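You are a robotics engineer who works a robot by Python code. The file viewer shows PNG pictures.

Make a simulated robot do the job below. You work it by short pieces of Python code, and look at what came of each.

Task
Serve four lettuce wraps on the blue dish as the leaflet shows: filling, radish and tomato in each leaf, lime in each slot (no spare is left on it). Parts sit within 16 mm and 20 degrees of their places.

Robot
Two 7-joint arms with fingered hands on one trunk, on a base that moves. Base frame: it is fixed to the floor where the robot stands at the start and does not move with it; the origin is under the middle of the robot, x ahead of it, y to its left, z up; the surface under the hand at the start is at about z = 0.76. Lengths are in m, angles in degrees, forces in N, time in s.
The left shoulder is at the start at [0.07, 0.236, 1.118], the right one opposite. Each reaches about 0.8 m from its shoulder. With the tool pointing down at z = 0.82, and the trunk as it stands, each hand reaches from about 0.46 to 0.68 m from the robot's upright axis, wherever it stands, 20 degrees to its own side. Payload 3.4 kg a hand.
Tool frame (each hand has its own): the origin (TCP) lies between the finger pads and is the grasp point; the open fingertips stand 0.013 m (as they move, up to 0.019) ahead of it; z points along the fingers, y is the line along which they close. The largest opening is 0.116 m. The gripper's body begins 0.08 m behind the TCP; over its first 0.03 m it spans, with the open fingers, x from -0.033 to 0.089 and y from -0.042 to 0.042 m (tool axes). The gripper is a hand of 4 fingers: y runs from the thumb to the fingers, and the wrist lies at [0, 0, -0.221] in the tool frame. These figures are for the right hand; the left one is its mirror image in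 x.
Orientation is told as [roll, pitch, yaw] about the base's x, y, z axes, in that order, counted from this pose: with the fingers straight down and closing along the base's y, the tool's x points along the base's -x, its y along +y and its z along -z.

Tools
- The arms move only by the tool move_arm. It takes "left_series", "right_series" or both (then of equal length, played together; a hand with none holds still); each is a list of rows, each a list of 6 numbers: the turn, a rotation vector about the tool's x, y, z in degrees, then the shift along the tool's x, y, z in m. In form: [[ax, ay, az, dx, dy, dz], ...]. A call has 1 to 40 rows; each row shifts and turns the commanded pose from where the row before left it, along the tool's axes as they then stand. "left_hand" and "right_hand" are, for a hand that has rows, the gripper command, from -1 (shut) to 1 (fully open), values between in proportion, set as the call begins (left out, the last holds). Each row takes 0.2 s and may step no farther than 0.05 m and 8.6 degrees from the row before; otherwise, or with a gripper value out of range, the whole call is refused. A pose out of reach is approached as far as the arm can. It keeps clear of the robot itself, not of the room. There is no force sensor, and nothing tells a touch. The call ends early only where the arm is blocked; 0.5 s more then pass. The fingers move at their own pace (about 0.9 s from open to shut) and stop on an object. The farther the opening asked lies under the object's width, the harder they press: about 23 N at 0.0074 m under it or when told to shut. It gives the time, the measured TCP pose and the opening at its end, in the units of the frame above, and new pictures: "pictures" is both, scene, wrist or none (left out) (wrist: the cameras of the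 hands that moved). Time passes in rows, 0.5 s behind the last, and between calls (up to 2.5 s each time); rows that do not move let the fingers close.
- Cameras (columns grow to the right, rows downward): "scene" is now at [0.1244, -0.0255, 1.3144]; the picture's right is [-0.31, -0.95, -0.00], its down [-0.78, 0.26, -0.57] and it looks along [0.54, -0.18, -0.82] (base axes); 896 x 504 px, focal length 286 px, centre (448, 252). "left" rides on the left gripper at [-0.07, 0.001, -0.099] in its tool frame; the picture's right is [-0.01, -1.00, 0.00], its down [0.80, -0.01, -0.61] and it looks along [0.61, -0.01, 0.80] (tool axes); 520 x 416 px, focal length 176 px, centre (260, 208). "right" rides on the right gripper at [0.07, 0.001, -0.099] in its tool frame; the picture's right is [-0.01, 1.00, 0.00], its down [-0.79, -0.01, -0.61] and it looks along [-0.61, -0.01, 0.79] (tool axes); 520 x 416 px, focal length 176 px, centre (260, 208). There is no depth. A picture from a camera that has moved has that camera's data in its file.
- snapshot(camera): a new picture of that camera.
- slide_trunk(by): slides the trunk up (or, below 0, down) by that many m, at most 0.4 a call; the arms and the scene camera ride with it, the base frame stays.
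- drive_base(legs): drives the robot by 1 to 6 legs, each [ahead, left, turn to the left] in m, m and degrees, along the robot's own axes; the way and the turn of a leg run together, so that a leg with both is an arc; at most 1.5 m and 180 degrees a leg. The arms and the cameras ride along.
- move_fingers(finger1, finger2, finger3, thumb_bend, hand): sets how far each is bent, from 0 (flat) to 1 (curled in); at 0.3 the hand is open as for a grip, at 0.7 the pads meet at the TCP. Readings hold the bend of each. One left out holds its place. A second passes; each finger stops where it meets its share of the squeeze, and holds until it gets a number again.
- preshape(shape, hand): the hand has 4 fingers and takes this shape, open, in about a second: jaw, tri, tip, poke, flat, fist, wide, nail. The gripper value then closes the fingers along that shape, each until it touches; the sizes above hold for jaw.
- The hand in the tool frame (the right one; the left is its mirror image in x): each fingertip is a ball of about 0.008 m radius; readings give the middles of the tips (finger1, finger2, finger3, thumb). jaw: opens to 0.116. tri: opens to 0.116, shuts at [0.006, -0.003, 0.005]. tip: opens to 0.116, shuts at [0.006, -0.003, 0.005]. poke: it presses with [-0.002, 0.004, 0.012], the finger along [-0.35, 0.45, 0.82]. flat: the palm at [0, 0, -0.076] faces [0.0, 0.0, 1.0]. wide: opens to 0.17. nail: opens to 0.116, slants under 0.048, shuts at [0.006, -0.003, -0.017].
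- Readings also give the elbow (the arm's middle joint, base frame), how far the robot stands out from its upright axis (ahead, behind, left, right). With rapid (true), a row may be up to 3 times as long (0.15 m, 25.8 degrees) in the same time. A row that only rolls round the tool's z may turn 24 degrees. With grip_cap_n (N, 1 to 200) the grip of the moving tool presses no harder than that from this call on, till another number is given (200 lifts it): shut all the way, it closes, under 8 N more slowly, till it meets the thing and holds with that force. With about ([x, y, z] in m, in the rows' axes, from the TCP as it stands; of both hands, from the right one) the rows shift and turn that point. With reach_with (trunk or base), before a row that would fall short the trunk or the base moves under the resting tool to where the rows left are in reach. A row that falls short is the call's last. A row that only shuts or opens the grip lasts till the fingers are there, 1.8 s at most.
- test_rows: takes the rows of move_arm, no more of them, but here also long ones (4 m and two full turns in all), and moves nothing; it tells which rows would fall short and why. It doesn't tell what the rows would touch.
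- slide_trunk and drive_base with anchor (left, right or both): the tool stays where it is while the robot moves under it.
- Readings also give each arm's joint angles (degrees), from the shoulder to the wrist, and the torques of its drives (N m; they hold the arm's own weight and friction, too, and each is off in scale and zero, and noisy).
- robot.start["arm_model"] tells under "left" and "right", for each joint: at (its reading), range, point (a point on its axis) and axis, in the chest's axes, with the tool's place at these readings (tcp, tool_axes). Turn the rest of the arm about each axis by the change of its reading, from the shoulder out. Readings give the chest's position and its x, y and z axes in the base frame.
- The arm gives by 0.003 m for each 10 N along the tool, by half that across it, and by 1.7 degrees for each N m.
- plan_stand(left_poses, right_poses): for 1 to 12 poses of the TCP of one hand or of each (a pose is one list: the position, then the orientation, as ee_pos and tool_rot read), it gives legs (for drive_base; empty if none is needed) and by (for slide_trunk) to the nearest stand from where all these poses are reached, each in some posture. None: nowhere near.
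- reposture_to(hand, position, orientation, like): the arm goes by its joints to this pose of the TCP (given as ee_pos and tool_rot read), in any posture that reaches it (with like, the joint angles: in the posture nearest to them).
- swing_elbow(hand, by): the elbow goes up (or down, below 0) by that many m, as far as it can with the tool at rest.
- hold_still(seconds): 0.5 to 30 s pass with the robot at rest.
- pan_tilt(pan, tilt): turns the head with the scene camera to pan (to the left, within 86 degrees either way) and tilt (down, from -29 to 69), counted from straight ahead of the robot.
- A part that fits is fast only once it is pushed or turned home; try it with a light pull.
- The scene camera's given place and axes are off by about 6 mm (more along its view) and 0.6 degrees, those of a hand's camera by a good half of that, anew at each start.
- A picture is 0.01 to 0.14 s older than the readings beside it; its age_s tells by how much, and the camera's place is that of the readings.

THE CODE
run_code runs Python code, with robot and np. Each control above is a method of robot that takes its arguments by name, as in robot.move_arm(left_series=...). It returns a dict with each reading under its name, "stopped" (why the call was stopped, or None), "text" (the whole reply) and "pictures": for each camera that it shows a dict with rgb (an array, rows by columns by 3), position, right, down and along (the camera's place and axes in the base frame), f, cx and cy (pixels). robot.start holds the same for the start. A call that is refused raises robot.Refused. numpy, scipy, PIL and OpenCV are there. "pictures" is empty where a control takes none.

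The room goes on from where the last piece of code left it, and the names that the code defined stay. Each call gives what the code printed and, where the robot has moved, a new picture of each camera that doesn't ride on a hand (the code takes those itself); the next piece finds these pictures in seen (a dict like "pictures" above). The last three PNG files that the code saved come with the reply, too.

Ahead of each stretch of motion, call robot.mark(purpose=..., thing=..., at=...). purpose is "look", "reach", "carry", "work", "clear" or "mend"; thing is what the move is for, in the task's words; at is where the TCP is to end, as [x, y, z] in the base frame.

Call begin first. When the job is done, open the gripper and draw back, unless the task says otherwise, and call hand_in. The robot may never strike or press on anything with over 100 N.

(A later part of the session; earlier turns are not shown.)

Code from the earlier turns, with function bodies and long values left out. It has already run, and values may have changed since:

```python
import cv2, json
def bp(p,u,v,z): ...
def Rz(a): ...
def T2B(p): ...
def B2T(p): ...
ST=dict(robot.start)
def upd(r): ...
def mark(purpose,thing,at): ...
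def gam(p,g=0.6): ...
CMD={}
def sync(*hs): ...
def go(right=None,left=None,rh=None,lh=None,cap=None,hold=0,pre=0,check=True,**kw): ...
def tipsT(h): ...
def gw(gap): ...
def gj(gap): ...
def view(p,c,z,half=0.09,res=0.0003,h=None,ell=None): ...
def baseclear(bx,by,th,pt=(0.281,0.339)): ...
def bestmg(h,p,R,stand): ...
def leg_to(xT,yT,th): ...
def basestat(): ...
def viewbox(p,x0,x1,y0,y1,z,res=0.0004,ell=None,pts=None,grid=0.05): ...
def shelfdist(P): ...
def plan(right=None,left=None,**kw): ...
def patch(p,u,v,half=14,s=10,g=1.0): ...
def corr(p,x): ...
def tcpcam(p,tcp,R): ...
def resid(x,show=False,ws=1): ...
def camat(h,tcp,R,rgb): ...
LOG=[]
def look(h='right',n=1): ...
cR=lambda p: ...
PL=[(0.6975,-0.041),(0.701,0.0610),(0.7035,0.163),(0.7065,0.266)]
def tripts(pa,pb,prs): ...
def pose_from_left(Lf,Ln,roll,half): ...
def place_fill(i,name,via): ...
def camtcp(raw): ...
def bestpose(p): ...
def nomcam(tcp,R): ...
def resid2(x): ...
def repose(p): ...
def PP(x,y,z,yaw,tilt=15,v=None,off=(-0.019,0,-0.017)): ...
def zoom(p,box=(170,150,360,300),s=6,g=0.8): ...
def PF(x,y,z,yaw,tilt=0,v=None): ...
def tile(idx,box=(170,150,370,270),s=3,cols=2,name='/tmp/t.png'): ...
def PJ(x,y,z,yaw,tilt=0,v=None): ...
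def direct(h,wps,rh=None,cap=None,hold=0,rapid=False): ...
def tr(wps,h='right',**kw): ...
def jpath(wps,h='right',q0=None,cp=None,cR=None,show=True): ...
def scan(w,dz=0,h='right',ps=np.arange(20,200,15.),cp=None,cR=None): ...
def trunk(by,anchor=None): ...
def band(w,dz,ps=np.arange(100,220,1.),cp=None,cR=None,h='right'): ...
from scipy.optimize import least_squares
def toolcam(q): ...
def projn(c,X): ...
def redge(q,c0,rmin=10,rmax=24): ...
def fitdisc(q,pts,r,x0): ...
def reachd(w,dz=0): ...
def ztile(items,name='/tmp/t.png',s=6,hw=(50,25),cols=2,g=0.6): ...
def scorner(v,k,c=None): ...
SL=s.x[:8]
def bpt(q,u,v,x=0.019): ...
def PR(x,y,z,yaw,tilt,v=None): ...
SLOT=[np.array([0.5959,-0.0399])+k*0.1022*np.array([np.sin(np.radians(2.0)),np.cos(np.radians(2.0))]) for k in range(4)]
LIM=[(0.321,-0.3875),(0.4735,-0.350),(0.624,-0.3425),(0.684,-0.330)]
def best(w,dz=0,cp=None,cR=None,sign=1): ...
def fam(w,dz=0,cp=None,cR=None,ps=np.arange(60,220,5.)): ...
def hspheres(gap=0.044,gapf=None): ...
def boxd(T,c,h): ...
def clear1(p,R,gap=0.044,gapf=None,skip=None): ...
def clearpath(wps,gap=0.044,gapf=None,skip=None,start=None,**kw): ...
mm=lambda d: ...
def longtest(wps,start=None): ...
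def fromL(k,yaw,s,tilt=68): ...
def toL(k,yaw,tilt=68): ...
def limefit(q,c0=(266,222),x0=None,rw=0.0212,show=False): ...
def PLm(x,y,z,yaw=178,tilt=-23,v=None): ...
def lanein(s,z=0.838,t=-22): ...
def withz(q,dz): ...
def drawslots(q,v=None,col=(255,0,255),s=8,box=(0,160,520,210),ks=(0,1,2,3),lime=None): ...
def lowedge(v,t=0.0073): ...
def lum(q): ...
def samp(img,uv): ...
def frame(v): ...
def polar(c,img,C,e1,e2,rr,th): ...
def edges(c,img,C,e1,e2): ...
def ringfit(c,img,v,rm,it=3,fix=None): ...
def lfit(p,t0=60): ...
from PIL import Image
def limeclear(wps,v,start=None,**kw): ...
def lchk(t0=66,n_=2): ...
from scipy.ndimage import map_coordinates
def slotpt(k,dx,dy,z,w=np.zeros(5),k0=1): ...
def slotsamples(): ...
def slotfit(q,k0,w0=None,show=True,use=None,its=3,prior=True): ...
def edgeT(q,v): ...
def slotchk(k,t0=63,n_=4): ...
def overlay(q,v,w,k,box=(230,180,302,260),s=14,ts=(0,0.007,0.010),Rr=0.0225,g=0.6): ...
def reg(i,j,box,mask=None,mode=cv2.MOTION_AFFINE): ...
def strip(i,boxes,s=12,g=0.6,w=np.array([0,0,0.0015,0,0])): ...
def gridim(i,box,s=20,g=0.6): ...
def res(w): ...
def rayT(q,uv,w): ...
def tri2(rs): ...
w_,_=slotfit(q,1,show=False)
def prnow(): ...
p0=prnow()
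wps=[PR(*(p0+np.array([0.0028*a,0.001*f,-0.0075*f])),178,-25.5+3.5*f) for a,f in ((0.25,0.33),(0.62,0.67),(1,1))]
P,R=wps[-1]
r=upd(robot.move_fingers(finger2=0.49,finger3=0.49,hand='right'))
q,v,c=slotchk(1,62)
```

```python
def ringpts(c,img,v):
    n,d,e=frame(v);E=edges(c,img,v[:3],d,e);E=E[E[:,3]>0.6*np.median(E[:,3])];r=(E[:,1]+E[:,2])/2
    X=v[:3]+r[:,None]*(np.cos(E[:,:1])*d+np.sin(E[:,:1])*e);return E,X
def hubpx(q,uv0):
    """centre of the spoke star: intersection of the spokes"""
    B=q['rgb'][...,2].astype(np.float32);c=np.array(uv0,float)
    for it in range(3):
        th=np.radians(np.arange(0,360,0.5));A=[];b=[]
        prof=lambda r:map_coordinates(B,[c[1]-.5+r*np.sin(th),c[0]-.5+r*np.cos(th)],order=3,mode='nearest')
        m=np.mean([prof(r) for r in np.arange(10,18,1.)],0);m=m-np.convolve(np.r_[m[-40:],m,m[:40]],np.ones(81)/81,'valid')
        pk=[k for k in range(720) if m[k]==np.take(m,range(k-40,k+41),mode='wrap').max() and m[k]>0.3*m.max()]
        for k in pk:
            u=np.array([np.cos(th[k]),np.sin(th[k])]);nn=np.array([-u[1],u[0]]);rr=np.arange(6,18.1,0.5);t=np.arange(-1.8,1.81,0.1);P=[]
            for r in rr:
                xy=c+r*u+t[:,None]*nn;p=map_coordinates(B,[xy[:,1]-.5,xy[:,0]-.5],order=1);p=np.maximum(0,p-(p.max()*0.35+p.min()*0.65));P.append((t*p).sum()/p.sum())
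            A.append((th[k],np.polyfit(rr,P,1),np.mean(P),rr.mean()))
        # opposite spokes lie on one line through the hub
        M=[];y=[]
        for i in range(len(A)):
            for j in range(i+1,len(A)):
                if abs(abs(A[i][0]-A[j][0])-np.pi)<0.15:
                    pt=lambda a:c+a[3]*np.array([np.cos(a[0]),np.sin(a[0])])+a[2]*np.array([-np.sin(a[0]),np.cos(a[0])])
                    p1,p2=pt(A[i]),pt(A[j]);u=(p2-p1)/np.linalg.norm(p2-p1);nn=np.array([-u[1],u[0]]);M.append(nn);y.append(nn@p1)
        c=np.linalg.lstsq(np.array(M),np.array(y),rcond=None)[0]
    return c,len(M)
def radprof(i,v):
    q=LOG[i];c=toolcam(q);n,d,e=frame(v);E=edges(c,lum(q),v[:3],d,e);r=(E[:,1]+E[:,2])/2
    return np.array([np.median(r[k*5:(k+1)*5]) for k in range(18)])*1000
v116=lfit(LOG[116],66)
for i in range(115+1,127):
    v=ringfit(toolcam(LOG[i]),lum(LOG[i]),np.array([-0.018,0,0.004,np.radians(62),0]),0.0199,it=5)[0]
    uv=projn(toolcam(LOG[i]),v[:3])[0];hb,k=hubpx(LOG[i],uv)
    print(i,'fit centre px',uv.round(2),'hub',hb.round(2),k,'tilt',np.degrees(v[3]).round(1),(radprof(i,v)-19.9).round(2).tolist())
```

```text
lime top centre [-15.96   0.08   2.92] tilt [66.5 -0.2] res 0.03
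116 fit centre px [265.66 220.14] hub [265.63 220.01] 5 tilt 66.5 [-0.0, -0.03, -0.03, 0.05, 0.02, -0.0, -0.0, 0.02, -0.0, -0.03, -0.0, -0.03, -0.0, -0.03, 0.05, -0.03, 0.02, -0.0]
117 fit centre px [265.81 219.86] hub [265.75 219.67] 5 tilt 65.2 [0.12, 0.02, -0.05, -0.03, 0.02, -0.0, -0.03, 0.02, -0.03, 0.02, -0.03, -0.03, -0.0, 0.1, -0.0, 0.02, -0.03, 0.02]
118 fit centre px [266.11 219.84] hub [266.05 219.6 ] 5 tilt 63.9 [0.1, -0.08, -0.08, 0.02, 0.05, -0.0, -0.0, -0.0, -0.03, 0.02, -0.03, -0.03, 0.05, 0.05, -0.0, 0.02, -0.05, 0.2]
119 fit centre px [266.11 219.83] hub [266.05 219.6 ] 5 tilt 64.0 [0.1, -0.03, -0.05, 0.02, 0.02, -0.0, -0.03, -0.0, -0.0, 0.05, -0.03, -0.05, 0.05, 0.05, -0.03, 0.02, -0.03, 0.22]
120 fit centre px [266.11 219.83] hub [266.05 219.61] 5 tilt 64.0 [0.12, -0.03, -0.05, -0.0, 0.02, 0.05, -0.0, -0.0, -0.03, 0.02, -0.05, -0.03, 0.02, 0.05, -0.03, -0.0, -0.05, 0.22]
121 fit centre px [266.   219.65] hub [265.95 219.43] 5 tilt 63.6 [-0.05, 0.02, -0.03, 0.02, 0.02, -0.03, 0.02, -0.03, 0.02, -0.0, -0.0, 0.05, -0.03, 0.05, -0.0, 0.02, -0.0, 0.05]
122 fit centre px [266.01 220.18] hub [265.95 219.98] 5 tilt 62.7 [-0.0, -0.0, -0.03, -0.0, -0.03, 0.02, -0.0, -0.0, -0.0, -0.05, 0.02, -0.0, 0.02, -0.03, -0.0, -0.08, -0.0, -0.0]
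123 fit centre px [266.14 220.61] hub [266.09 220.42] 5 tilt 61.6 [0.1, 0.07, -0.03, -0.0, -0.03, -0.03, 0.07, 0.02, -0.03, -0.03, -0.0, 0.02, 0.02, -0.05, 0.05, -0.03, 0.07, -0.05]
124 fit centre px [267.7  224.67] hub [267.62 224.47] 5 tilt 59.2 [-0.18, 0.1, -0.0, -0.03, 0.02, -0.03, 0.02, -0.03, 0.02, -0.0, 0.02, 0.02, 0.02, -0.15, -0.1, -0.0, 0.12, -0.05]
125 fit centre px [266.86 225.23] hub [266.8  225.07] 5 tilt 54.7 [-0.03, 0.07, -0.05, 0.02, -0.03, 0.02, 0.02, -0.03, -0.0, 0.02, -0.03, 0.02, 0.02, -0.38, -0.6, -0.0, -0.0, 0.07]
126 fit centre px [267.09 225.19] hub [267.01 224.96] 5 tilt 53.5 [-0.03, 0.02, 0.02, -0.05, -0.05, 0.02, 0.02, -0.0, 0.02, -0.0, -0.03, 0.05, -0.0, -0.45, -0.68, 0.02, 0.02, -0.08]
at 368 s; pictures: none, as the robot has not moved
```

```python
def sfit(q,v0,ntop,rm=0.01987,ymax=None):
    """ring fit with the top face held ntop in front of the ball centres; the width is free"""
    c=toolcam(q);v=ringfit(c,lum(q),v0.copy(),0.0199,it=3)[0];E,X=ringpts(c,lum(q),v);D=X-c['position'];B0=np.array([-0.019,0,0.005])
    if ymax is not None:
        k=projn(c,X)[:,1]>ymax;D=D[k]
    def unpack(w):
        u=np.array([0,0,0,w[2],0.]);n,d,e=frame(u);u[:3]=B0+ntop*n+w[0]*d+np.array([0,w[1],0]);return u,n,d,e
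    def res(w):
        u,n,d,e=unpack(w);t=((u[:3]-c['position'])@n)/(D@n);Y=c['position']+t[:,None]*D-u[:3]
        return 1000*(np.hypot(Y@d,(Y@e)/w[3])-rm)
    s=least_squares(res,[0,0,np.radians(66),1],loss='cauchy',f_scale=0.12,x_scale=[1e-3,1e-3,0.02,0.01]);u=unpack(s.x)[0]
    return u,s.x,np.median(np.abs(s.fun))
def corners(q,u,c,t=0.008,Rr=0.0225):
    P,R=q['cmd'];n,d,e=frame(u);f=lambda X:1000*Rz(-SL[2])@(B2T(P+R@X)-c)
    return f(u[:3]+Rr*d),f(u[:3]+Rr*d-t*n),np.degrees(np.arcsin((R@n)[2]))
import io,contextlib
for i in (116,117,118,121,122,123,124,125,126,127,102,103):
    q=LOG[i];nt=0.0038 if i>110 else 0.0012
    u,x,e=sfit(q,np.array([-0.018,0,0.004,np.radians(62),0]),nt,ymax=208 if i==127 else None)
    s_='%d d %.2f y %.2f tilt %.1f sy %.3f res %.3f hub-centre %.2f'%(i,1000*x[0],1000*x[1],np.degrees(x[2]),x[3],e,(hubpx(q,projn(toolcam(q),u[:3])[0])[0]-projn(toolcam(q),u[:3])[0])[1])
    if i>=121 or i<110:
        with contextlib.redirect_stdout(io.StringIO()): w_,c=slotfit(q,1,show=False)
        F,N,lean=corners(q,u,c);s_+=' | far %s near %s lean %.1f'%(F.round(2),N[[0,2]].round(2),lean)
    print(s_)
```

```text
116 d -0.78 y 0.09 tilt 66.6 sy 1.000 res 0.043 hub-centre -0.12
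117 d -0.47 y 0.21 tilt 66.5 sy 0.989 res 0.044 hub-centre -0.10
118 d -0.39 y 0.43 tilt 66.4 sy 0.981 res 0.040 hub-centre -0.07
121 d -0.21 y 0.35 tilt 66.5 sy 0.978 res 0.038 hub-centre -0.02 | far [ 4.61 -0.25 11.45] near [-3.38 11.66] lean -1.5
122 d -0.60 y 0.34 tilt 65.9 sy 0.977 res 0.036 hub-centre 0.01 | far [5.93 0.45 1.17] near [-2.07  1.37] lean -1.4
123 d -0.87 y 0.43 tilt 64.9 sy 0.977 res 0.047 hub-centre 0.03 | far [5.21 0.19 0.41] near [-2.79  0.46] lean -0.4
124 d -3.96 y 1.53 tilt 62.9 sy 0.978 res 0.044 hub-centre 0.05 | far [ 6.44 -1.26  1.19] near [-1.56  0.98] lean 1.6
125 d -3.99 y 0.92 tilt 58.0 sy 0.987 res 0.036 hub-centre 0.06 | far [ 4.48 -0.52  1.07] near [-3.47  0.16] lean 6.5
126 d -3.89 y 1.09 tilt 58.3 sy 0.981 res 0.040 hub-centre 0.11 | far [ 3.73 -1.31 -0.41] near [-4.22 -1.28] lean 6.2
127 d -4.11 y 0.98 tilt 64.3 sy 0.978 res 0.029 hub-centre 0.02 | far [ 4.48  0.96 -7.48] near [-3.5 -8. ] lean 3.7
102 d -0.07 y -0.53 tilt 64.0 sy 0.982 res 0.055 hub-centre 0.04 | far [ 5.9  -0.41  8.72] near [-2.08  8.16] lean 4.0
103 d -0.03 y -0.53 tilt 63.5 sy 0.981 res 0.051 hub-centre 0.07 | far [ 6.19 -0.28  2.8 ] near [-1.81  2.73] lean 0.5
at 368 s; pictures: none, as the robot has not moved
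```

```python
STAND=[1]
print(LIM,PL)
p0=prnow();print(p0)
```

```text
[(0.321, -0.3875), (0.4735, -0.35), (0.624, -0.3425), (0.684, -0.33)] [(0.6975, -0.041), (0.701, 0.061), (0.7035, 0.163), (0.7065, 0.266)]
[0.59931225 0.06389444 0.79670629]
at 368 s; pictures: none, as the robot has not moved
```

```python
def retreat(p0,t0=-22):
    x,y,z=p0
    return [PR(x-0.001,y,z+0.014,178,t0+2,v=0.014),PR(x-0.010,y-0.002,0.838,178,-14,v=0.03),PR(x-0.016,y-0.04,0.846,177,-11)]
for yaw in (112,115,118,122,126):
    wps=retreat(p0)+[PR(0.60,-0.09,0.85,168,2)]+toL(2,yaw,63)[1:]
    x,y=LIM[2]
    print(yaw,tr(wps+[PR(x,y,0.775,yaw,63,v=0.012)]))
    print('   ',clearpath(wps+[PR(x,y,0.775,yaw,63,v=0.012)],0.05,0.08,skip=2))
```

```text
112 20 rows: every row is in reach
    ({'floor': (1, 19), 'rim': (53, 19), 'lime': (-1, 19), 'leaf': (10, 0), 'slot': (10, 0), 'stand': (2, 0), 'leaflet': (75, 3), 'shelf': (26, 1)}, 20)
115 20 rows: every row is in reach
    ({'floor': (1, 19), 'rim': (54, 19), 'lime': (0, 19), 'leaf': (10, 0), 'slot': (10, 0), 'stand': (2, 0), 'leaflet': (75, 3), 'shelf': (26, 1)}, 20)
118 19 rows: every row is in reach
    ({'floor': (1, 18), 'rim': (54, 18), 'lime': (1, 18), 'leaf': (10, 0), 'slot': (10, 0), 'stand': (2, 0), 'leaflet': (75, 3), 'shelf': (26, 1)}, 19)
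122 19 rows: right hand would fall short: row 14, 15, 16 (row 14: joint 5 at its end (1 is at the shoulder); short by 0.018 m and 6.0 degrees; another posture of the arm reaches the last pose; with reach_with the robot looks for a place from which the rows are in reach)
    ({'floor': (1, 18), 'rim': (55, 18), 'lime': (2, 18), 'leaf': (10, 0), 'slot': (10, 0), 'stand': (2, 0), 'leaflet': (75, 3), 'shelf': (26, 1)}, 19)
126 19 rows: right hand would fall short: row 14, 15, 16, 17 (row 14: joint 5 at its end (1 is at the shoulder); short by 0.024 m and 8.0 degrees; another posture of the arm reaches the last pose; with reach_with the robot looks for a place from which the rows are in reach)
    ({'floor': (1, 18), 'rim': (56, 18), 'lime': (4, 18), 'leaf': (10, 0), 'slot': (10, 0), 'stand': (2, 0), 'leaflet': (75, 3), 'shelf': (26, 1)}, 19)
at 368 s; pictures: scene
```

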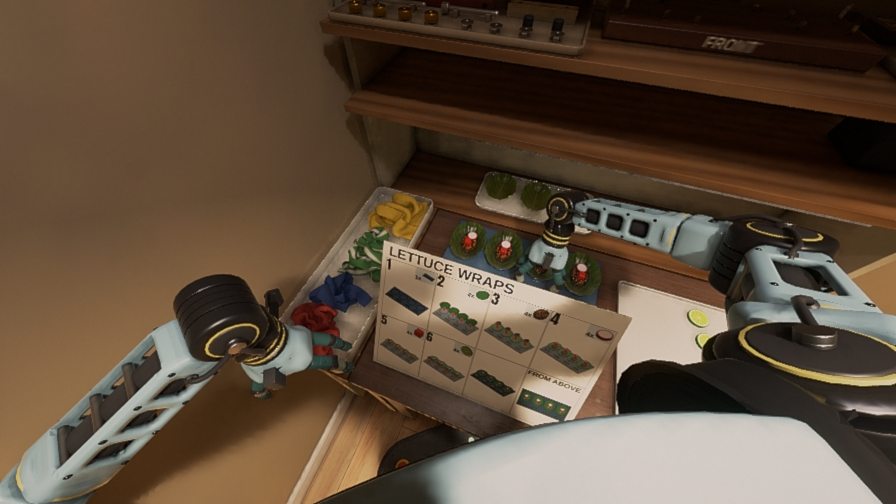

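```python
x,y=LIM[0]
for yaw in (20,30,40,50,60):
    f=lambda t:178+(yaw-178)*t
    wps=retreat(p0)+[PR(0.585,-0.10,0.85,165,0),PR(0.55,-0.22,0.86,f(0.35),18),PR(0.45,-0.33,0.86,f(0.68),40),PR(x+0.025,y+0.008,0.825,f(0.93),57),PR(x,y,0.790,yaw,63,v=0.025)]
    print(yaw,tr(wps+[PR(x,y,0.775,yaw,63,v=0.012)],w=8.4))
    print('   ',clearpath(wps+[PR(x,y,0.775,yaw,63,v=0.012)],0.056,0.08,skip=0,w=8.4))
```

```text
20 28 rows: every row is in reach
    ({'floor': (1, 27), 'rim': (14, 27), 'lime': (110, 14), 'leaf': (10, 0), 'slot': (12, 0), 'stand': (5, 0), 'leaflet': (72, 4), 'shelf': (26, 1)}, 28)
30 27 rows: every row is in reach
    ({'floor': (1, 26), 'rim': (8, 26), 'lime': (111, 14), 'leaf': (10, 0), 'slot': (12, 0), 'stand': (5, 0), 'leaflet': (72, 4), 'shelf': (26, 1)}, 27)
40 26 rows: every row is in reach
    ({'floor': (1, 25), 'rim': (3, 25), 'lime': (112, 13), 'leaf': (10, 0), 'slot': (12, 0), 'stand': (5, 0), 'leaflet': (72, 4), 'shelf': (26, 1)}, 26)
50 25 rows: every row is in reach
    ({'floor': (1, 24), 'rim': (-1, 24), 'lime': (113, 13), 'leaf': (10, 0), 'slot': (12, 0), 'stand': (5, 0), 'leaflet': (72, 4), 'shelf': (26, 1)}, 25)
60 24 rows: every row is in reach
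    ({'floor': (1, 23), 'rim': (-4, 23), 'lime': (116, 13), 'leaf': (10, 0), 'slot': (12, 0), 'stand': (5, 0), 'leaflet': (72, 4), 'shelf': (26, 1)}, 24)
at 368 s; pictures: scene
```

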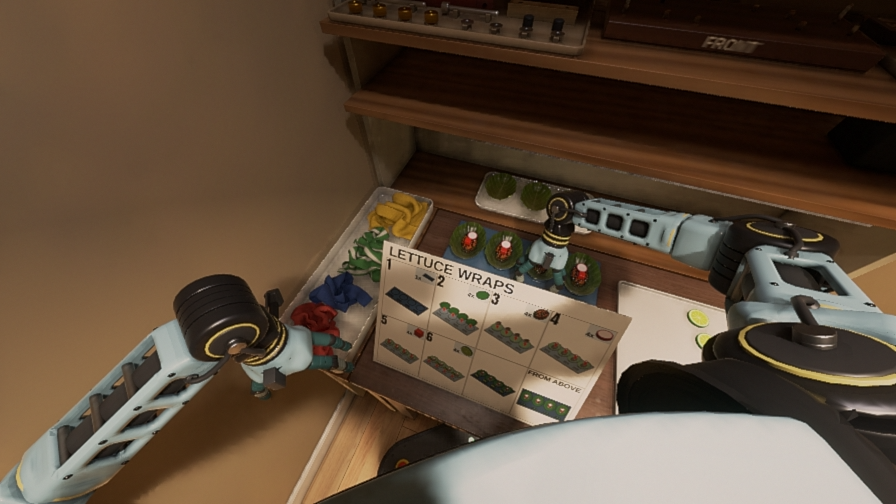

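```python
yaw=30;f=lambda t:178+(yaw-178)*t
wr=retreat(p0)
mark('clear','lime slice in slot 2',wr[1][0])
go(right=wr[:2],cap=12)
print(ST['right_bend'],ST['right_fingertips'])
q=look('right',3)
Image.fromarray(cv2.resize(gam(q,0.7)['rgb'][60:280,100:430],None,fx=3.5,fy=3.5,interpolation=cv2.INTER_CUBIC)).save('a.png')
```

```text
R T=[0.6099, 0.062, 0.8366] rpyT=[-0.4, -14.1, 177.7] gap=0.0820 q=[46, 72, -71, 99, -94, 74, -25] psi=95 elbowT=[0.527, -0.185, 1.17] clear=0.152 chestT=[0.103, 0.097, 1.239] t=368.9
   err mm [ 0.9  0.8 -1.7]
[0.42, 0.49, 0.49, 0.41] [[0.0192, 0.0492, 0.0046], [-0.0193, 0.0384, 0.0044], [-0.0192, -0.0375, 0.0047], [0.0179, -0.0472, 0.0048]]
cam place - cmd, mm [ 0.1 -0.1 -2.2]
at 369 s; pictures: scene, a.png
```

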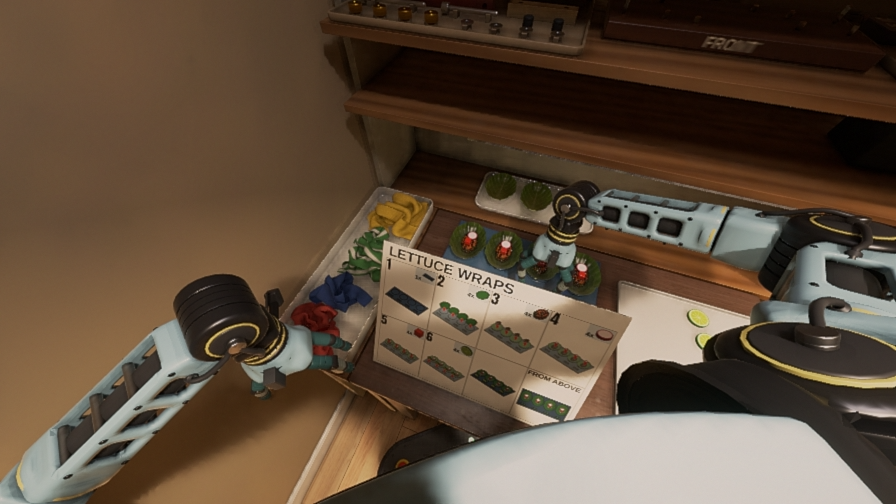

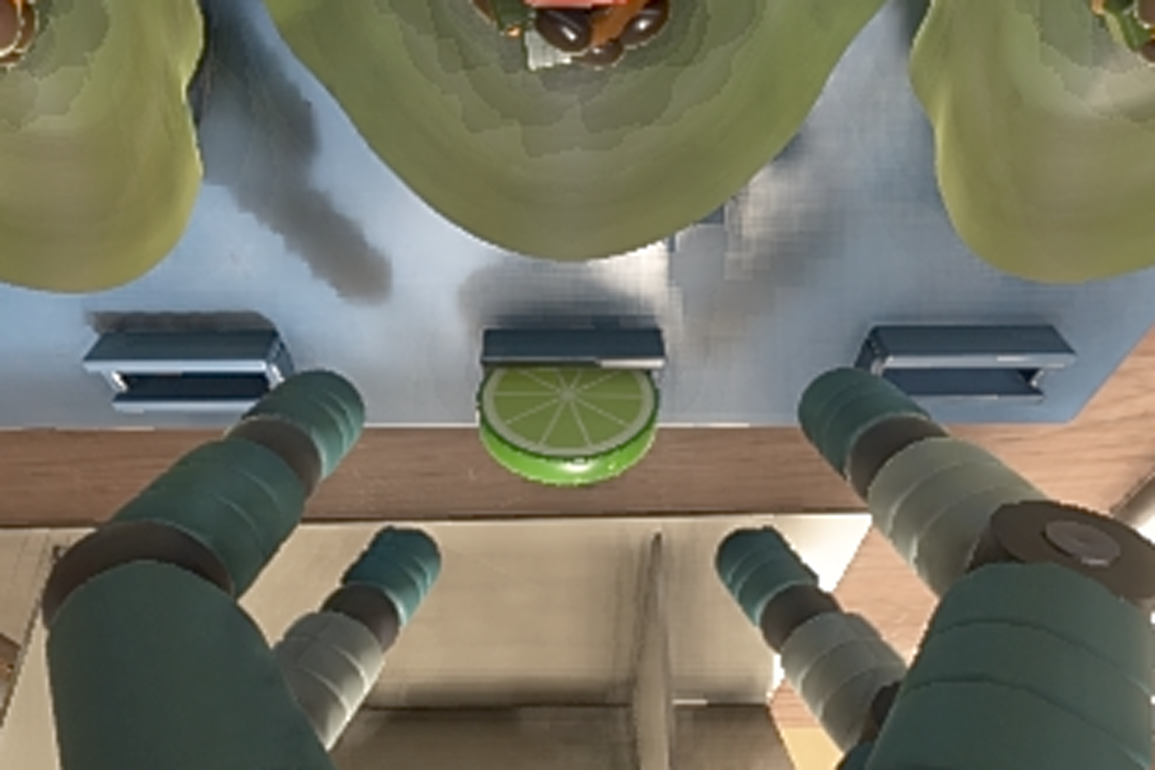

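```python
x,y=LIM[0];yaw=28;f=lambda t:178+(yaw-178)*t
wps=[PR(0.584,0.02,0.848,176,-10),PR(0.585,-0.10,0.85,163,0),PR(0.55,-0.22,0.86,f(0.35),18),PR(0.45,-0.33,0.86,f(0.68),40),PR(x+0.025,y+0.008,0.825,f(0.93),57),PR(x,y,0.787,yaw,63,v=0.025)]
print(clearpath(wps+[PR(x,y,0.775,yaw,63,v=0.012)],0.060,0.08,skip=0,w=8.4))
mark('reach','lime slice',PR(x,y,0.775,yaw,63)[0])
go(right=wps,w=8.4)
def traychk(k,t0=63,n_=3):
    q=look('right',n_);P,R=q['cmd'];c=toolcam(q)
    a=q['rgb'].astype(np.float32);m=((a[...,1]-a[...,2])>45).astype(np.uint8);m=cv2.morphologyEx(m,cv2.MORPH_CLOSE,np.ones((3,3)))
    nn,lab,st,cen=cv2.connectedComponentsWithStats(m);uv0=projn(q,T2B([*LIM[k],0.7755]))[0]
    j=min([i for i in range(1,nn) if st[i,4]>300],key=lambda i:np.linalg.norm(cen[i]-uv0));X=bp(q,cen[j][0]+.5,cen[j][1],0.7755)
    v,ri,ro,e=ringfit(c,lum(q),np.array([*(R.T@(X-P)),np.radians(t0),0]),0.01987,it=6)
    n,d,ee=frame(v);m_=v[:3]-np.array([-0.019,0,0.005]);X=B2T(P+R@v[:3])
    print('top centre, cmd frame',X.round(4),'tilt',np.degrees(v[3:]).round(1),'res %.2f'%e,'| top - balls: n %.2f d %.2f y %.2f'%(1000*m_@n,1000*m_@d,1000*m_[1]))
    Image.fromarray(cv2.resize(gam(q,1.3)['rgb'][130:310,160:370],None,fx=5,fy=5,interpolation=cv2.INTER_CUBIC)).save('a.png');return q,v,X
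q,v,X=traychk(0)
```

```text
({'floor': (1, 24), 'rim': (8, 24), 'lime': (111, 12), 'leaf': (28, 0), 'slot': (45, 0), 'stand': (23, 0), 'leaflet': (72, 2), 'shelf': (36, 0)}, 25)
R T=[0.3173, -0.3876, 0.8051] rpyT=[0.5, 63.3, 28.3] gap=0.0821 q=[40, 90, -131, 88, -78, 62, 87] psi=-178 elbowT=[0.472, -0.259, 1.209] clear=0.233 chestT=[0.102, 0.096, 1.237] t=374.3
   err mm [ 0.   1.8 -1.1]
cam place - cmd, mm [-0.5 -0.1 -1. ]
top centre, cmd frame [ 0.3278 -0.3949  0.7836] tilt [ 70.5 -33.8] res 0.16 | top - balls: n 2.35 d -2.13 y -9.70
at 374 s; pictures: scene, a.png
```

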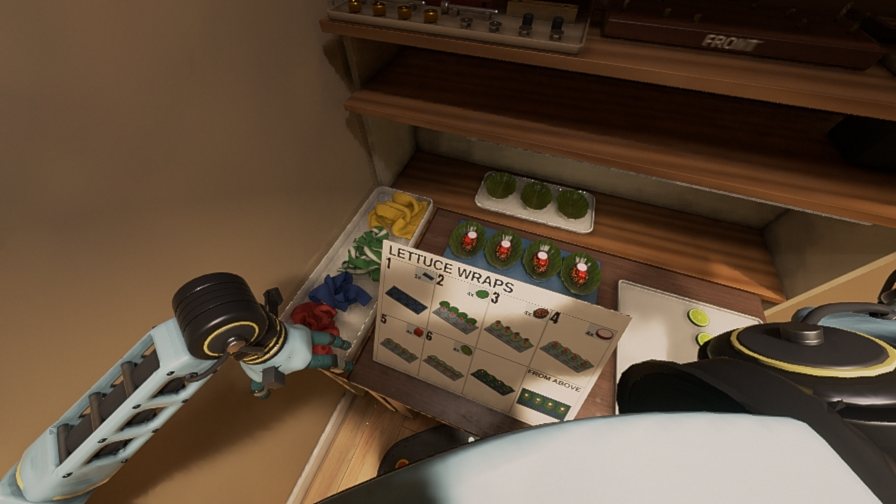

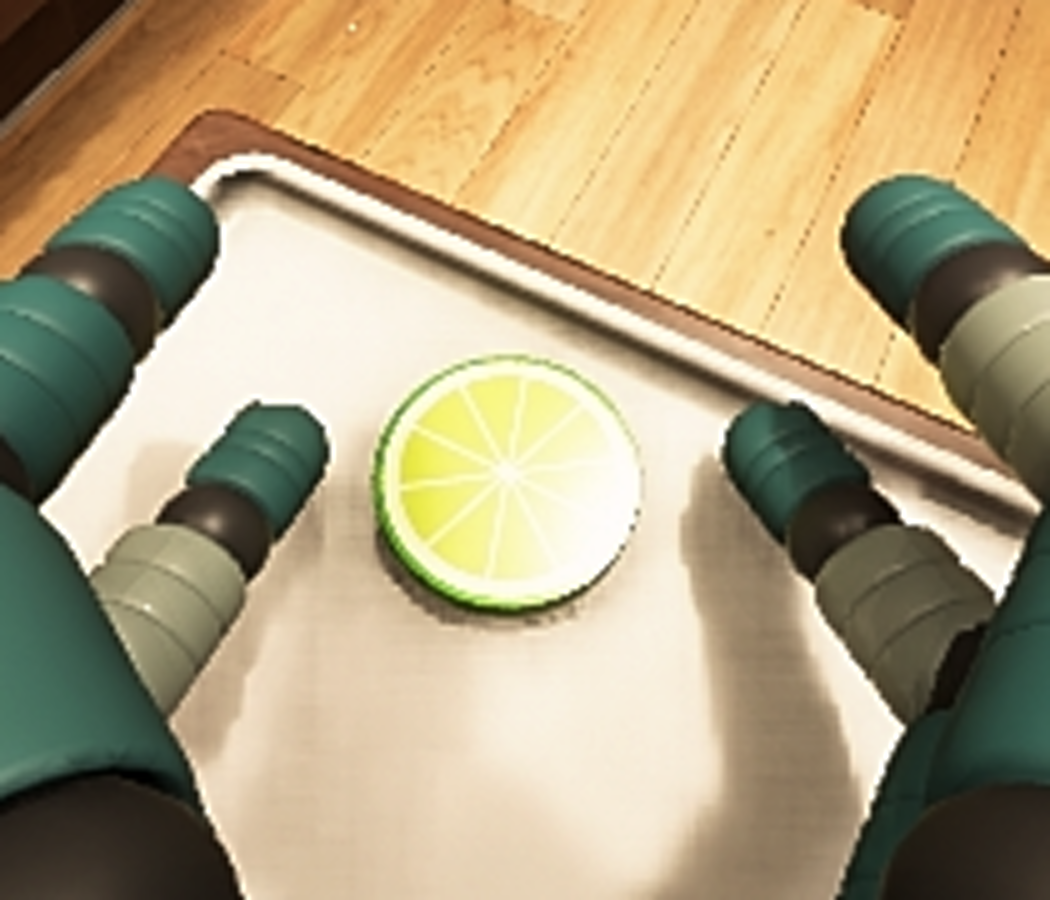

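```python
def flatfit(q,hub,z0=0.7755,rm=0.01987,thr=0.55):
    P,R=q['cmd'];img=lum(q);z=z0
    for it in range(4):
        X=bp(q,*hub,z);e1=np.array([1.,0,0]);e2=np.array([0,1.,0]);E=edges(q,img,X,e1,e2)
        ok=(E[:,3]>thr*np.percentile(E[:,3],85))&(np.abs(E[:,2]-E[:,1]-0.0027)<0.0008);E=E[ok];r=(E[:,1]+E[:,2])/2
        s=np.median(r)/rm;z=q['position'][2]-(q['position'][2]-z)/s
    A=np.c_[np.ones(len(E)),np.cos(E[:,0]),np.sin(E[:,0])];co=np.linalg.lstsq(A,r,rcond=None)[0]
    print('n',len(E),'arc',np.degrees(E[:,0]).round(0)[[0,-1]],'r spread %.2f'%(1000*r.std()),'r0,dx,dy',(1000*co).round(2))
    return B2T(bp(q,*hub,z))
try:
    hb,k=hubpx(q,(261.6,224.6));print(hb,k)
except Exception as e: print(e);hb=np.array([261.6,224.6])
X=flatfit(q,hb);print(X.round(4))
for i in (98,99):
    qq=LOG[i];uv=projn(qq,T2B([0.4735,-0.35,0.7745]))[0];h_,k=hubpx(qq,uv);print(i,uv.round(1),h_.round(1),flatfit(qq,h_).round(4))
Image.fromarray(gridim(len(LOG)-1,(230,196,294,258),s=15,g=2.0)).save('a.png')
```

```text
[261.78085846 224.66764021] 3
n 41 arc [168. 340.] r spread 0.15 r0,dx,dy [19.77  0.14 -0.14]
[ 0.3209 -0.3907  0.7751]
n 71 arc [  4. 356.] r spread 0.18 r0,dx,dy [19.86  0.06  0.21]
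98 [264.9 231.6] [264.2 231.8] [ 0.4744 -0.3497  0.7758]
n 60 arc [ 28. 332.] r spread 0.15 r0,dx,dy [19.86  0.07  0.16]
99 [266.  221.8] [266.  221.5] [ 0.4737 -0.3497  0.7758]
at 374 s; pictures: a.png
```

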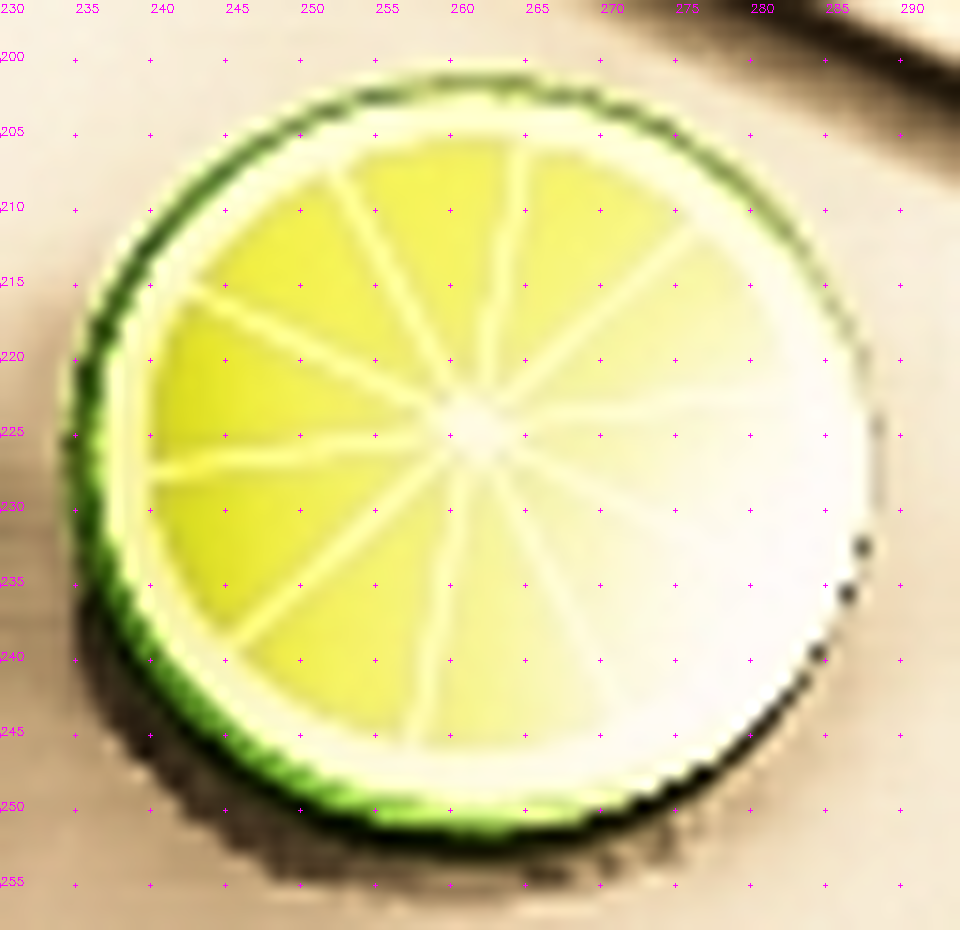

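```python
wps=[PR(0.3209,-0.3907,0.7785,28,63),PR(0.3209,-0.3907,0.7745,28,63)]
wps=[PR(0.3209,-0.3897,0.783,28,63)]+wps
mark('reach','lime slice',wps[-1][0])
direct('right',wps,cap=6)
def pre(k,n_=3):
    q=look('right',n_);P,R=q['cmd'];pr=prnow();uv=projn(q,T2B([pr[0],pr[1],0.7753]))[0];hb,kk=hubpx(q,uv);X=flatfit(q,hb)
    m=R.T@(T2B(X)-P)-np.array([-0.019,0,0.005]);t=np.degrees(np.arcsin(R[2,0]));n,d,e=frame([0,0,0,np.radians(t),0])
    print('hub',hb.round(2),kk,'top',X.round(4),'top - balls: n %.2f d %.2f y %.2f'%(1000*m@n,1000*m@d,1000*m[1]))
    Image.fromarray(cv2.resize(gam(q,1.3)['rgb'][170:280,195:340],None,fx=7,fy=7,interpolation=cv2.INTER_CUBIC)).save('a.png');return q,m@n
q,nt=pre(0)
print(ST['right_joint torques'])
```

```text
R T=[0.3169, -0.3909, 0.7936] rpyT=[0.6, 63.3, 28.4] gap=0.0821 q=[38, 86, -132, 84, -75, 60, 86] psi=-174 elbowT=[0.478, -0.253, 1.195] clear=0.230 chestT=[0.102, 0.096, 1.237] t=375.3
   err mm [-0.3  1.8 -0.1] tips [[0.0192, 0.0492, 0.0046], [-0.0197, 0.0393, 0.0053], [-0.0183, -0.0385, 0.0052], [0.0179, -0.0472, 0.0048]]
cam place - cmd, mm [-0.   1.1 -2. ]
n 39 arc [160. 328.] r spread 0.21 r0,dx,dy [19.86  0.27 -0.11]
hub [265.87 220.52] 2 top [ 0.3202 -0.3906  0.7747] top - balls: n 0.25 d 0.55 y 0.35
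[-1.13, 9.73, -0.86, -0.97, -0.03, 0.58, 0.05]
at 375 s; pictures: scene, a.png
```

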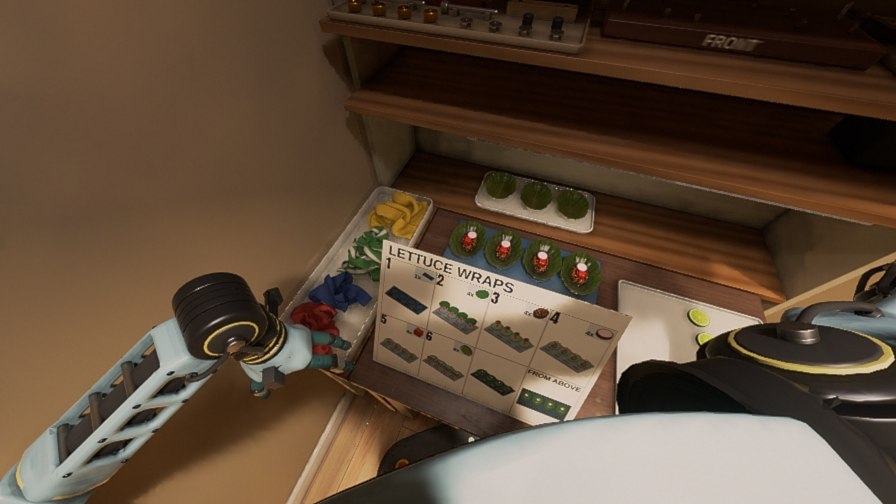

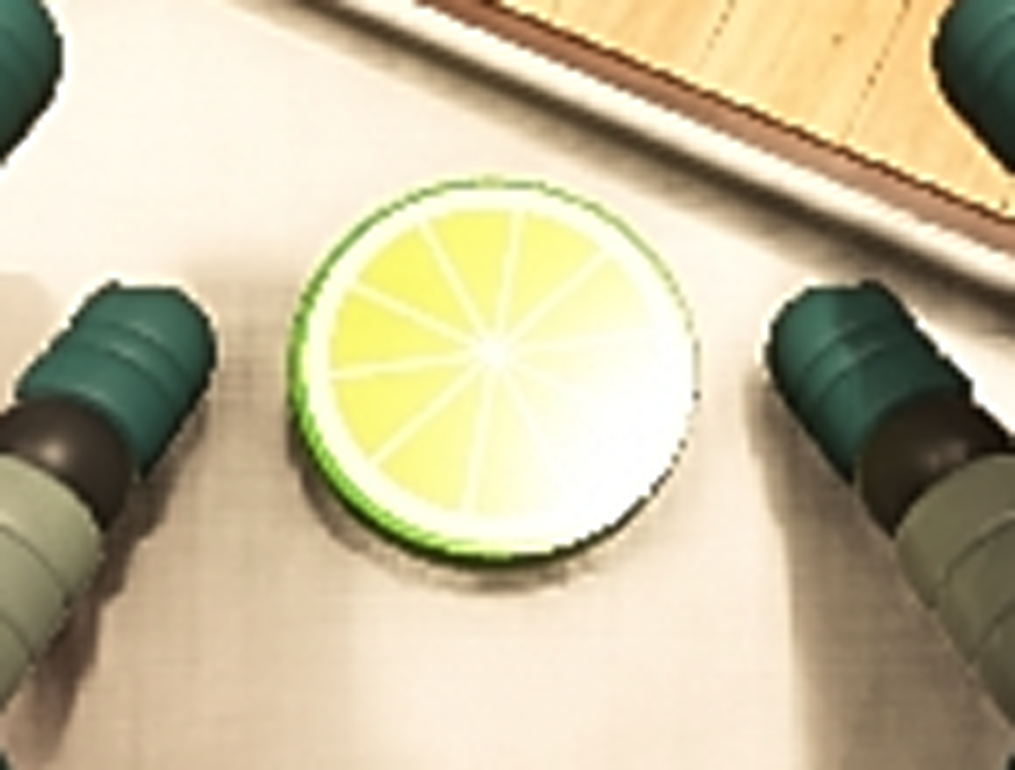

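```python
r=upd(robot.move_fingers(finger2=0.60,finger3=0.60,hand='right'))
print(ST['right_bend'],ST['right_fingertips'],ST['time_s'],r['stopped'])
q,nt2=pre(0)
```

```text
[0.42, 0.55, 0.56, 0.41] [[0.0192, 0.0492, 0.0046], [-0.0185, 0.0295, 0.0038], [-0.0192, -0.029, 0.0047], [0.0179, -0.0472, 0.0048]] 376.7 None
cam place - cmd, mm [-0.1  1.1 -2. ]
n 36 arc [164. 324.] r spread 0.17 r0,dx,dy [19.88  0.21 -0.1 ]
hub [266.69 220.33] 2 top [ 0.3196 -0.3902  0.7743] top - balls: n -0.24 d 0.89 y 1.01
at 377 s; pictures: scene, a.png
```

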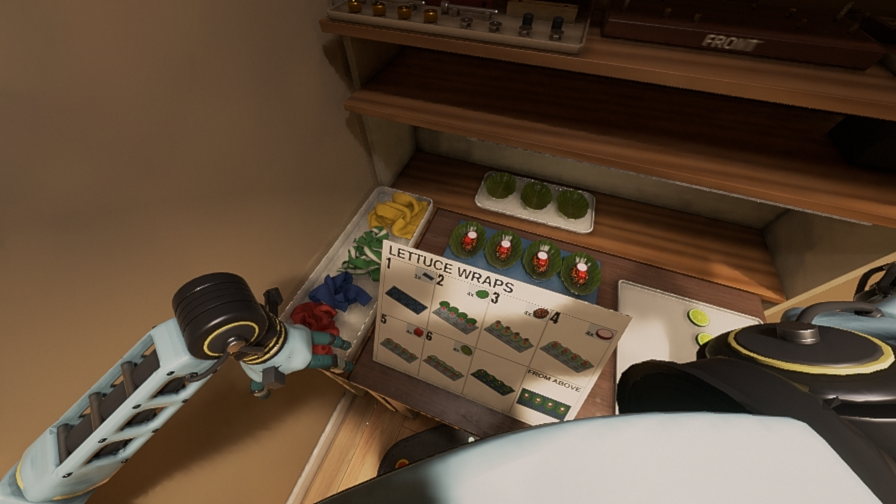

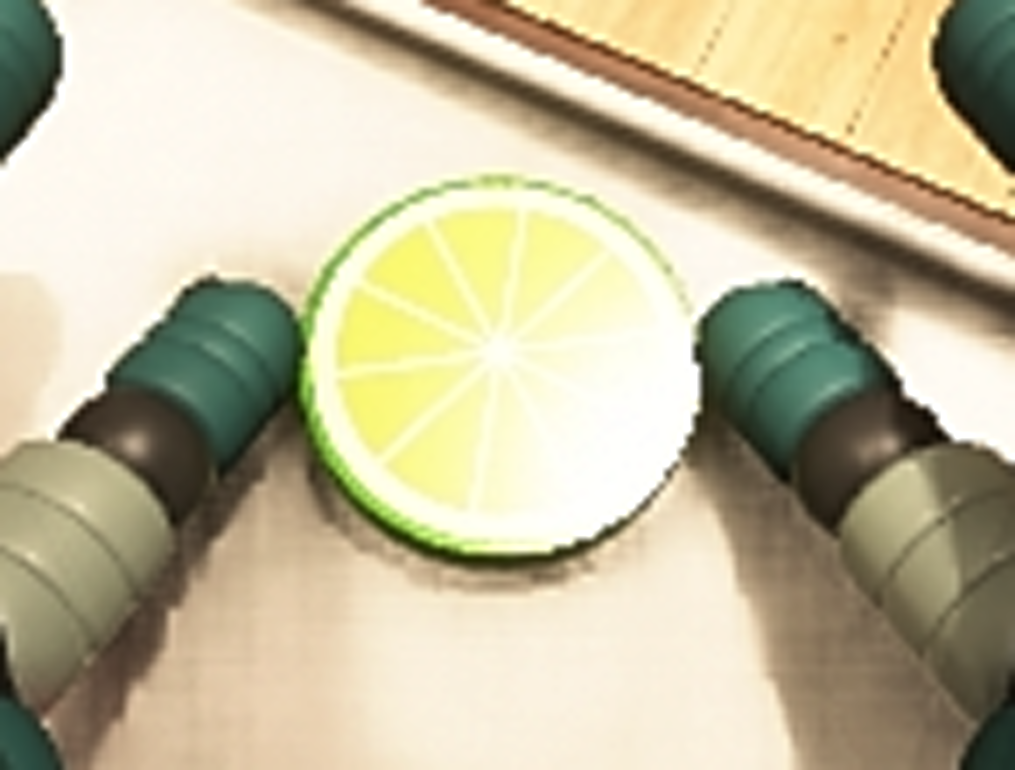

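```python
NT=0.0004
u=np.array([0,0,0,np.radians(63.3),0.]);n,d,e=frame(u);u[:3]=np.array([-0.019,0.001,0.005])+NT*n+0.0008*d
LOFF=u[:3]+0.0225*d   # far (camera side) bottom corner
x,y=LIM[0];yaw=28;f=lambda t:178+(yaw-178)*t
w1=[PR(0.3215,-0.3905,0.7995,28,63,v=0.012)]
def lane(s,t=-20,zc=0.7965):
    x,y=SLOT[s];w=[PR(0.585,-0.10,0.853,165,-2)]
    if s>=2: w+=[PR(0.584,0.03,0.855,177,-10),PR(x-0.020,y-0.055,0.850,178,-12)]
    w+=[PR(x-0.010,y-0.004,0.838,178,t+4),PLm(x+0.0025,y,zc,178,t,v=0.014)]
    return w
w2=[PR(x+0.03,y+0.008,0.83,f(0.93),56),PR(0.45,-0.33,0.855,f(0.68),40),PR(0.55,-0.22,0.858,f(0.35),18)]+lane(3)
print(tr(w1+w2,w=8.4));print(clearpath(w1+w2,0.043,0.08,skip=0,w=8.4));print(limeclear(w1+w2,u,w=8.4))
xs,ys=SLOT[3];print(longtest([PR(0.55,-0.22,0.858,f(0.35),18)]+lane(3)+[PLm(xs+0.004,ys,0.777,178,-20)]))
mark('carry','lime slice to slot 4',w2[-1][0])
go(right=w1,cap=4)
def held(nt,t0=63,n_=2):
    q=look('right',n_);u,x_,e=sfit(q,np.array([-0.0187,0.0005,0.0055,np.radians(t0),0]),nt)
    print('d %.2f y %.2f tilt %.1f sy %.3f res %.3f'%(1000*x_[0],1000*x_[1],np.degrees(x_[2]),x_[3],e),ST['right_fingertips'][1:3])
    Image.fromarray(cv2.resize(gam(q,0.8)['rgb'][160:280,195:340],None,fx=7,fy=7,interpolation=cv2.INTER_CUBIC)).save('a.png');return q,u
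q,u_=held(NT)
```

```text
33 rows: every row is in reach
({'floor': (4, 0), 'rim': (13, 0), 'lime': (108, 12), 'leaf': (15, 32), 'slot': (27, 32), 'stand': (25, 26), 'leaflet': (74, 23), 'shelf': (15, 31)}, 33)
{'slot': (11, 32), 'leaf': (35, 32), 'leaflet': (73, 22), 'zmin': (12, 0), 'stand': (17, 25)}
every row is in reach
R T=[0.3173, -0.3907, 0.8171] rpyT=[0.5, 63.2, 28.4] gap=0.0821 q=[40, 93, -129, 90, -80, 64, 87] psi=180 elbowT=[0.468, -0.268, 1.22] clear=0.240 chestT=[0.102, 0.095, 1.237] t=378.2
   err mm [-0.5  1.7 -1.6]
cam place - cmd, mm [ 1.2 -0.9 -1.2]
d 0.47 y 0.82 tilt 62.6 sy 0.984 res 0.111 [[-0.0185, 0.0295, 0.0038], [-0.0187, -0.0282, 0.0057]]
at 378 s; pictures: scene, a.png
```

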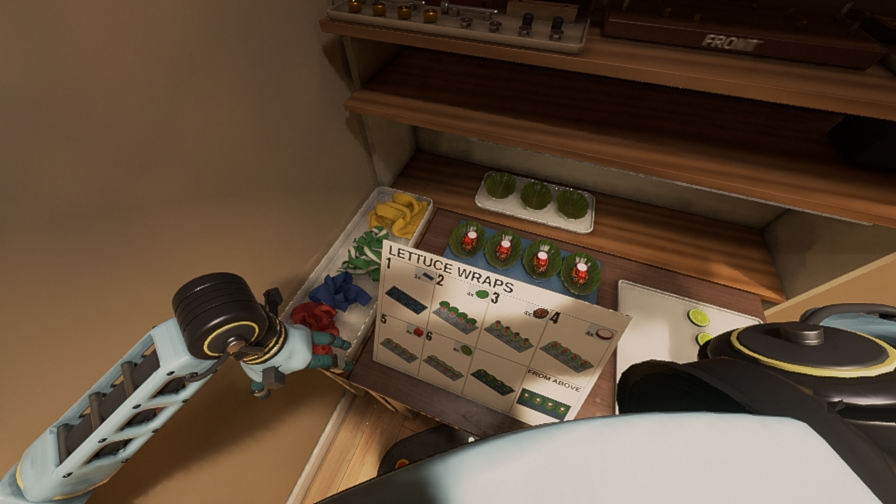

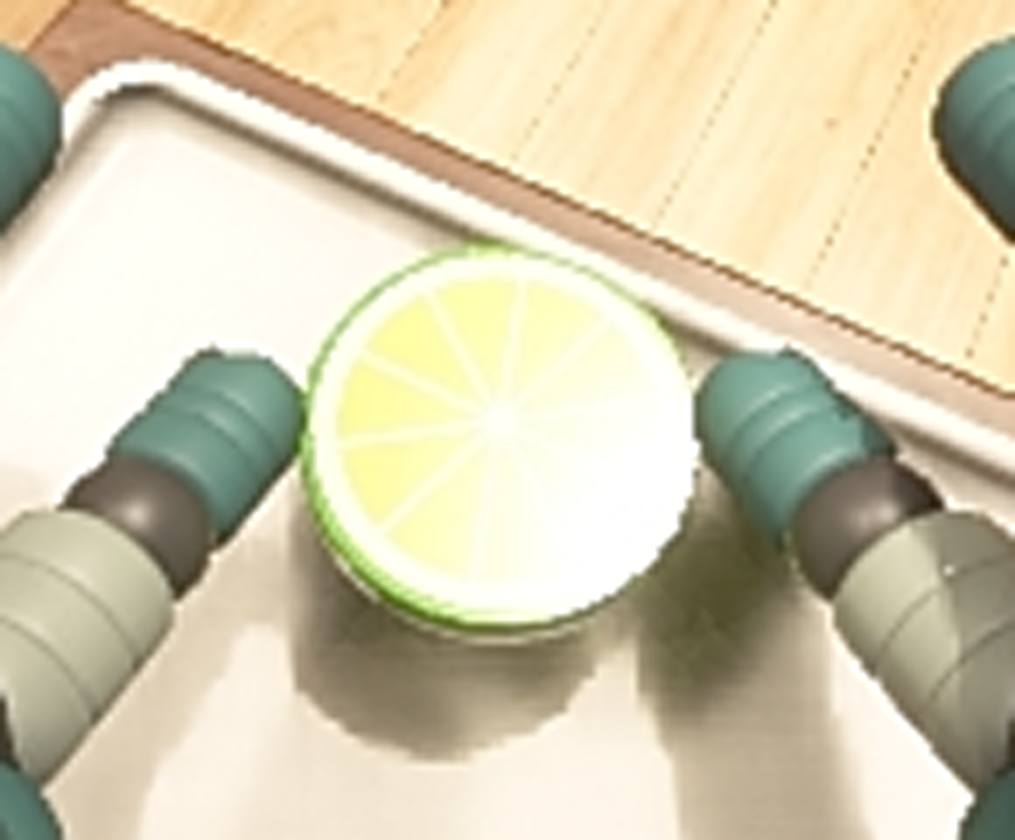

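```python
go(right=w2[:3],w=8.4,cap=3)
q,u_=held(NT)
print(lfit(q,62))
```

```text
R T=[0.5597, -0.2326, 0.8681] rpyT=[0.1, 17.9, 125.4] gap=0.0821 q=[33, 123, -92, 130, -129, 40, 38] psi=142 elbowT=[0.4, -0.282, 1.34] clear=0.150 chestT=[0.101, 0.095, 1.234] t=381.6
   err mm [ 0.1  0.9 -0.5]
cam place - cmd, mm [ 1.3  0.4 -3.2]
d 0.97 y 0.80 tilt 63.3 sy 0.981 res 0.054 [[-0.0185, 0.0295, 0.0038], [-0.0187, -0.0282, 0.0057]]
lime top centre [-20.14   0.92   7.65] tilt [60.4  0.6] res 0.05
[-2.01444315e-02  9.18716948e-04  7.64579064e-03  1.05348736e+00
  9.97241904e-03]
at 382 s; pictures: scene, a.png
```

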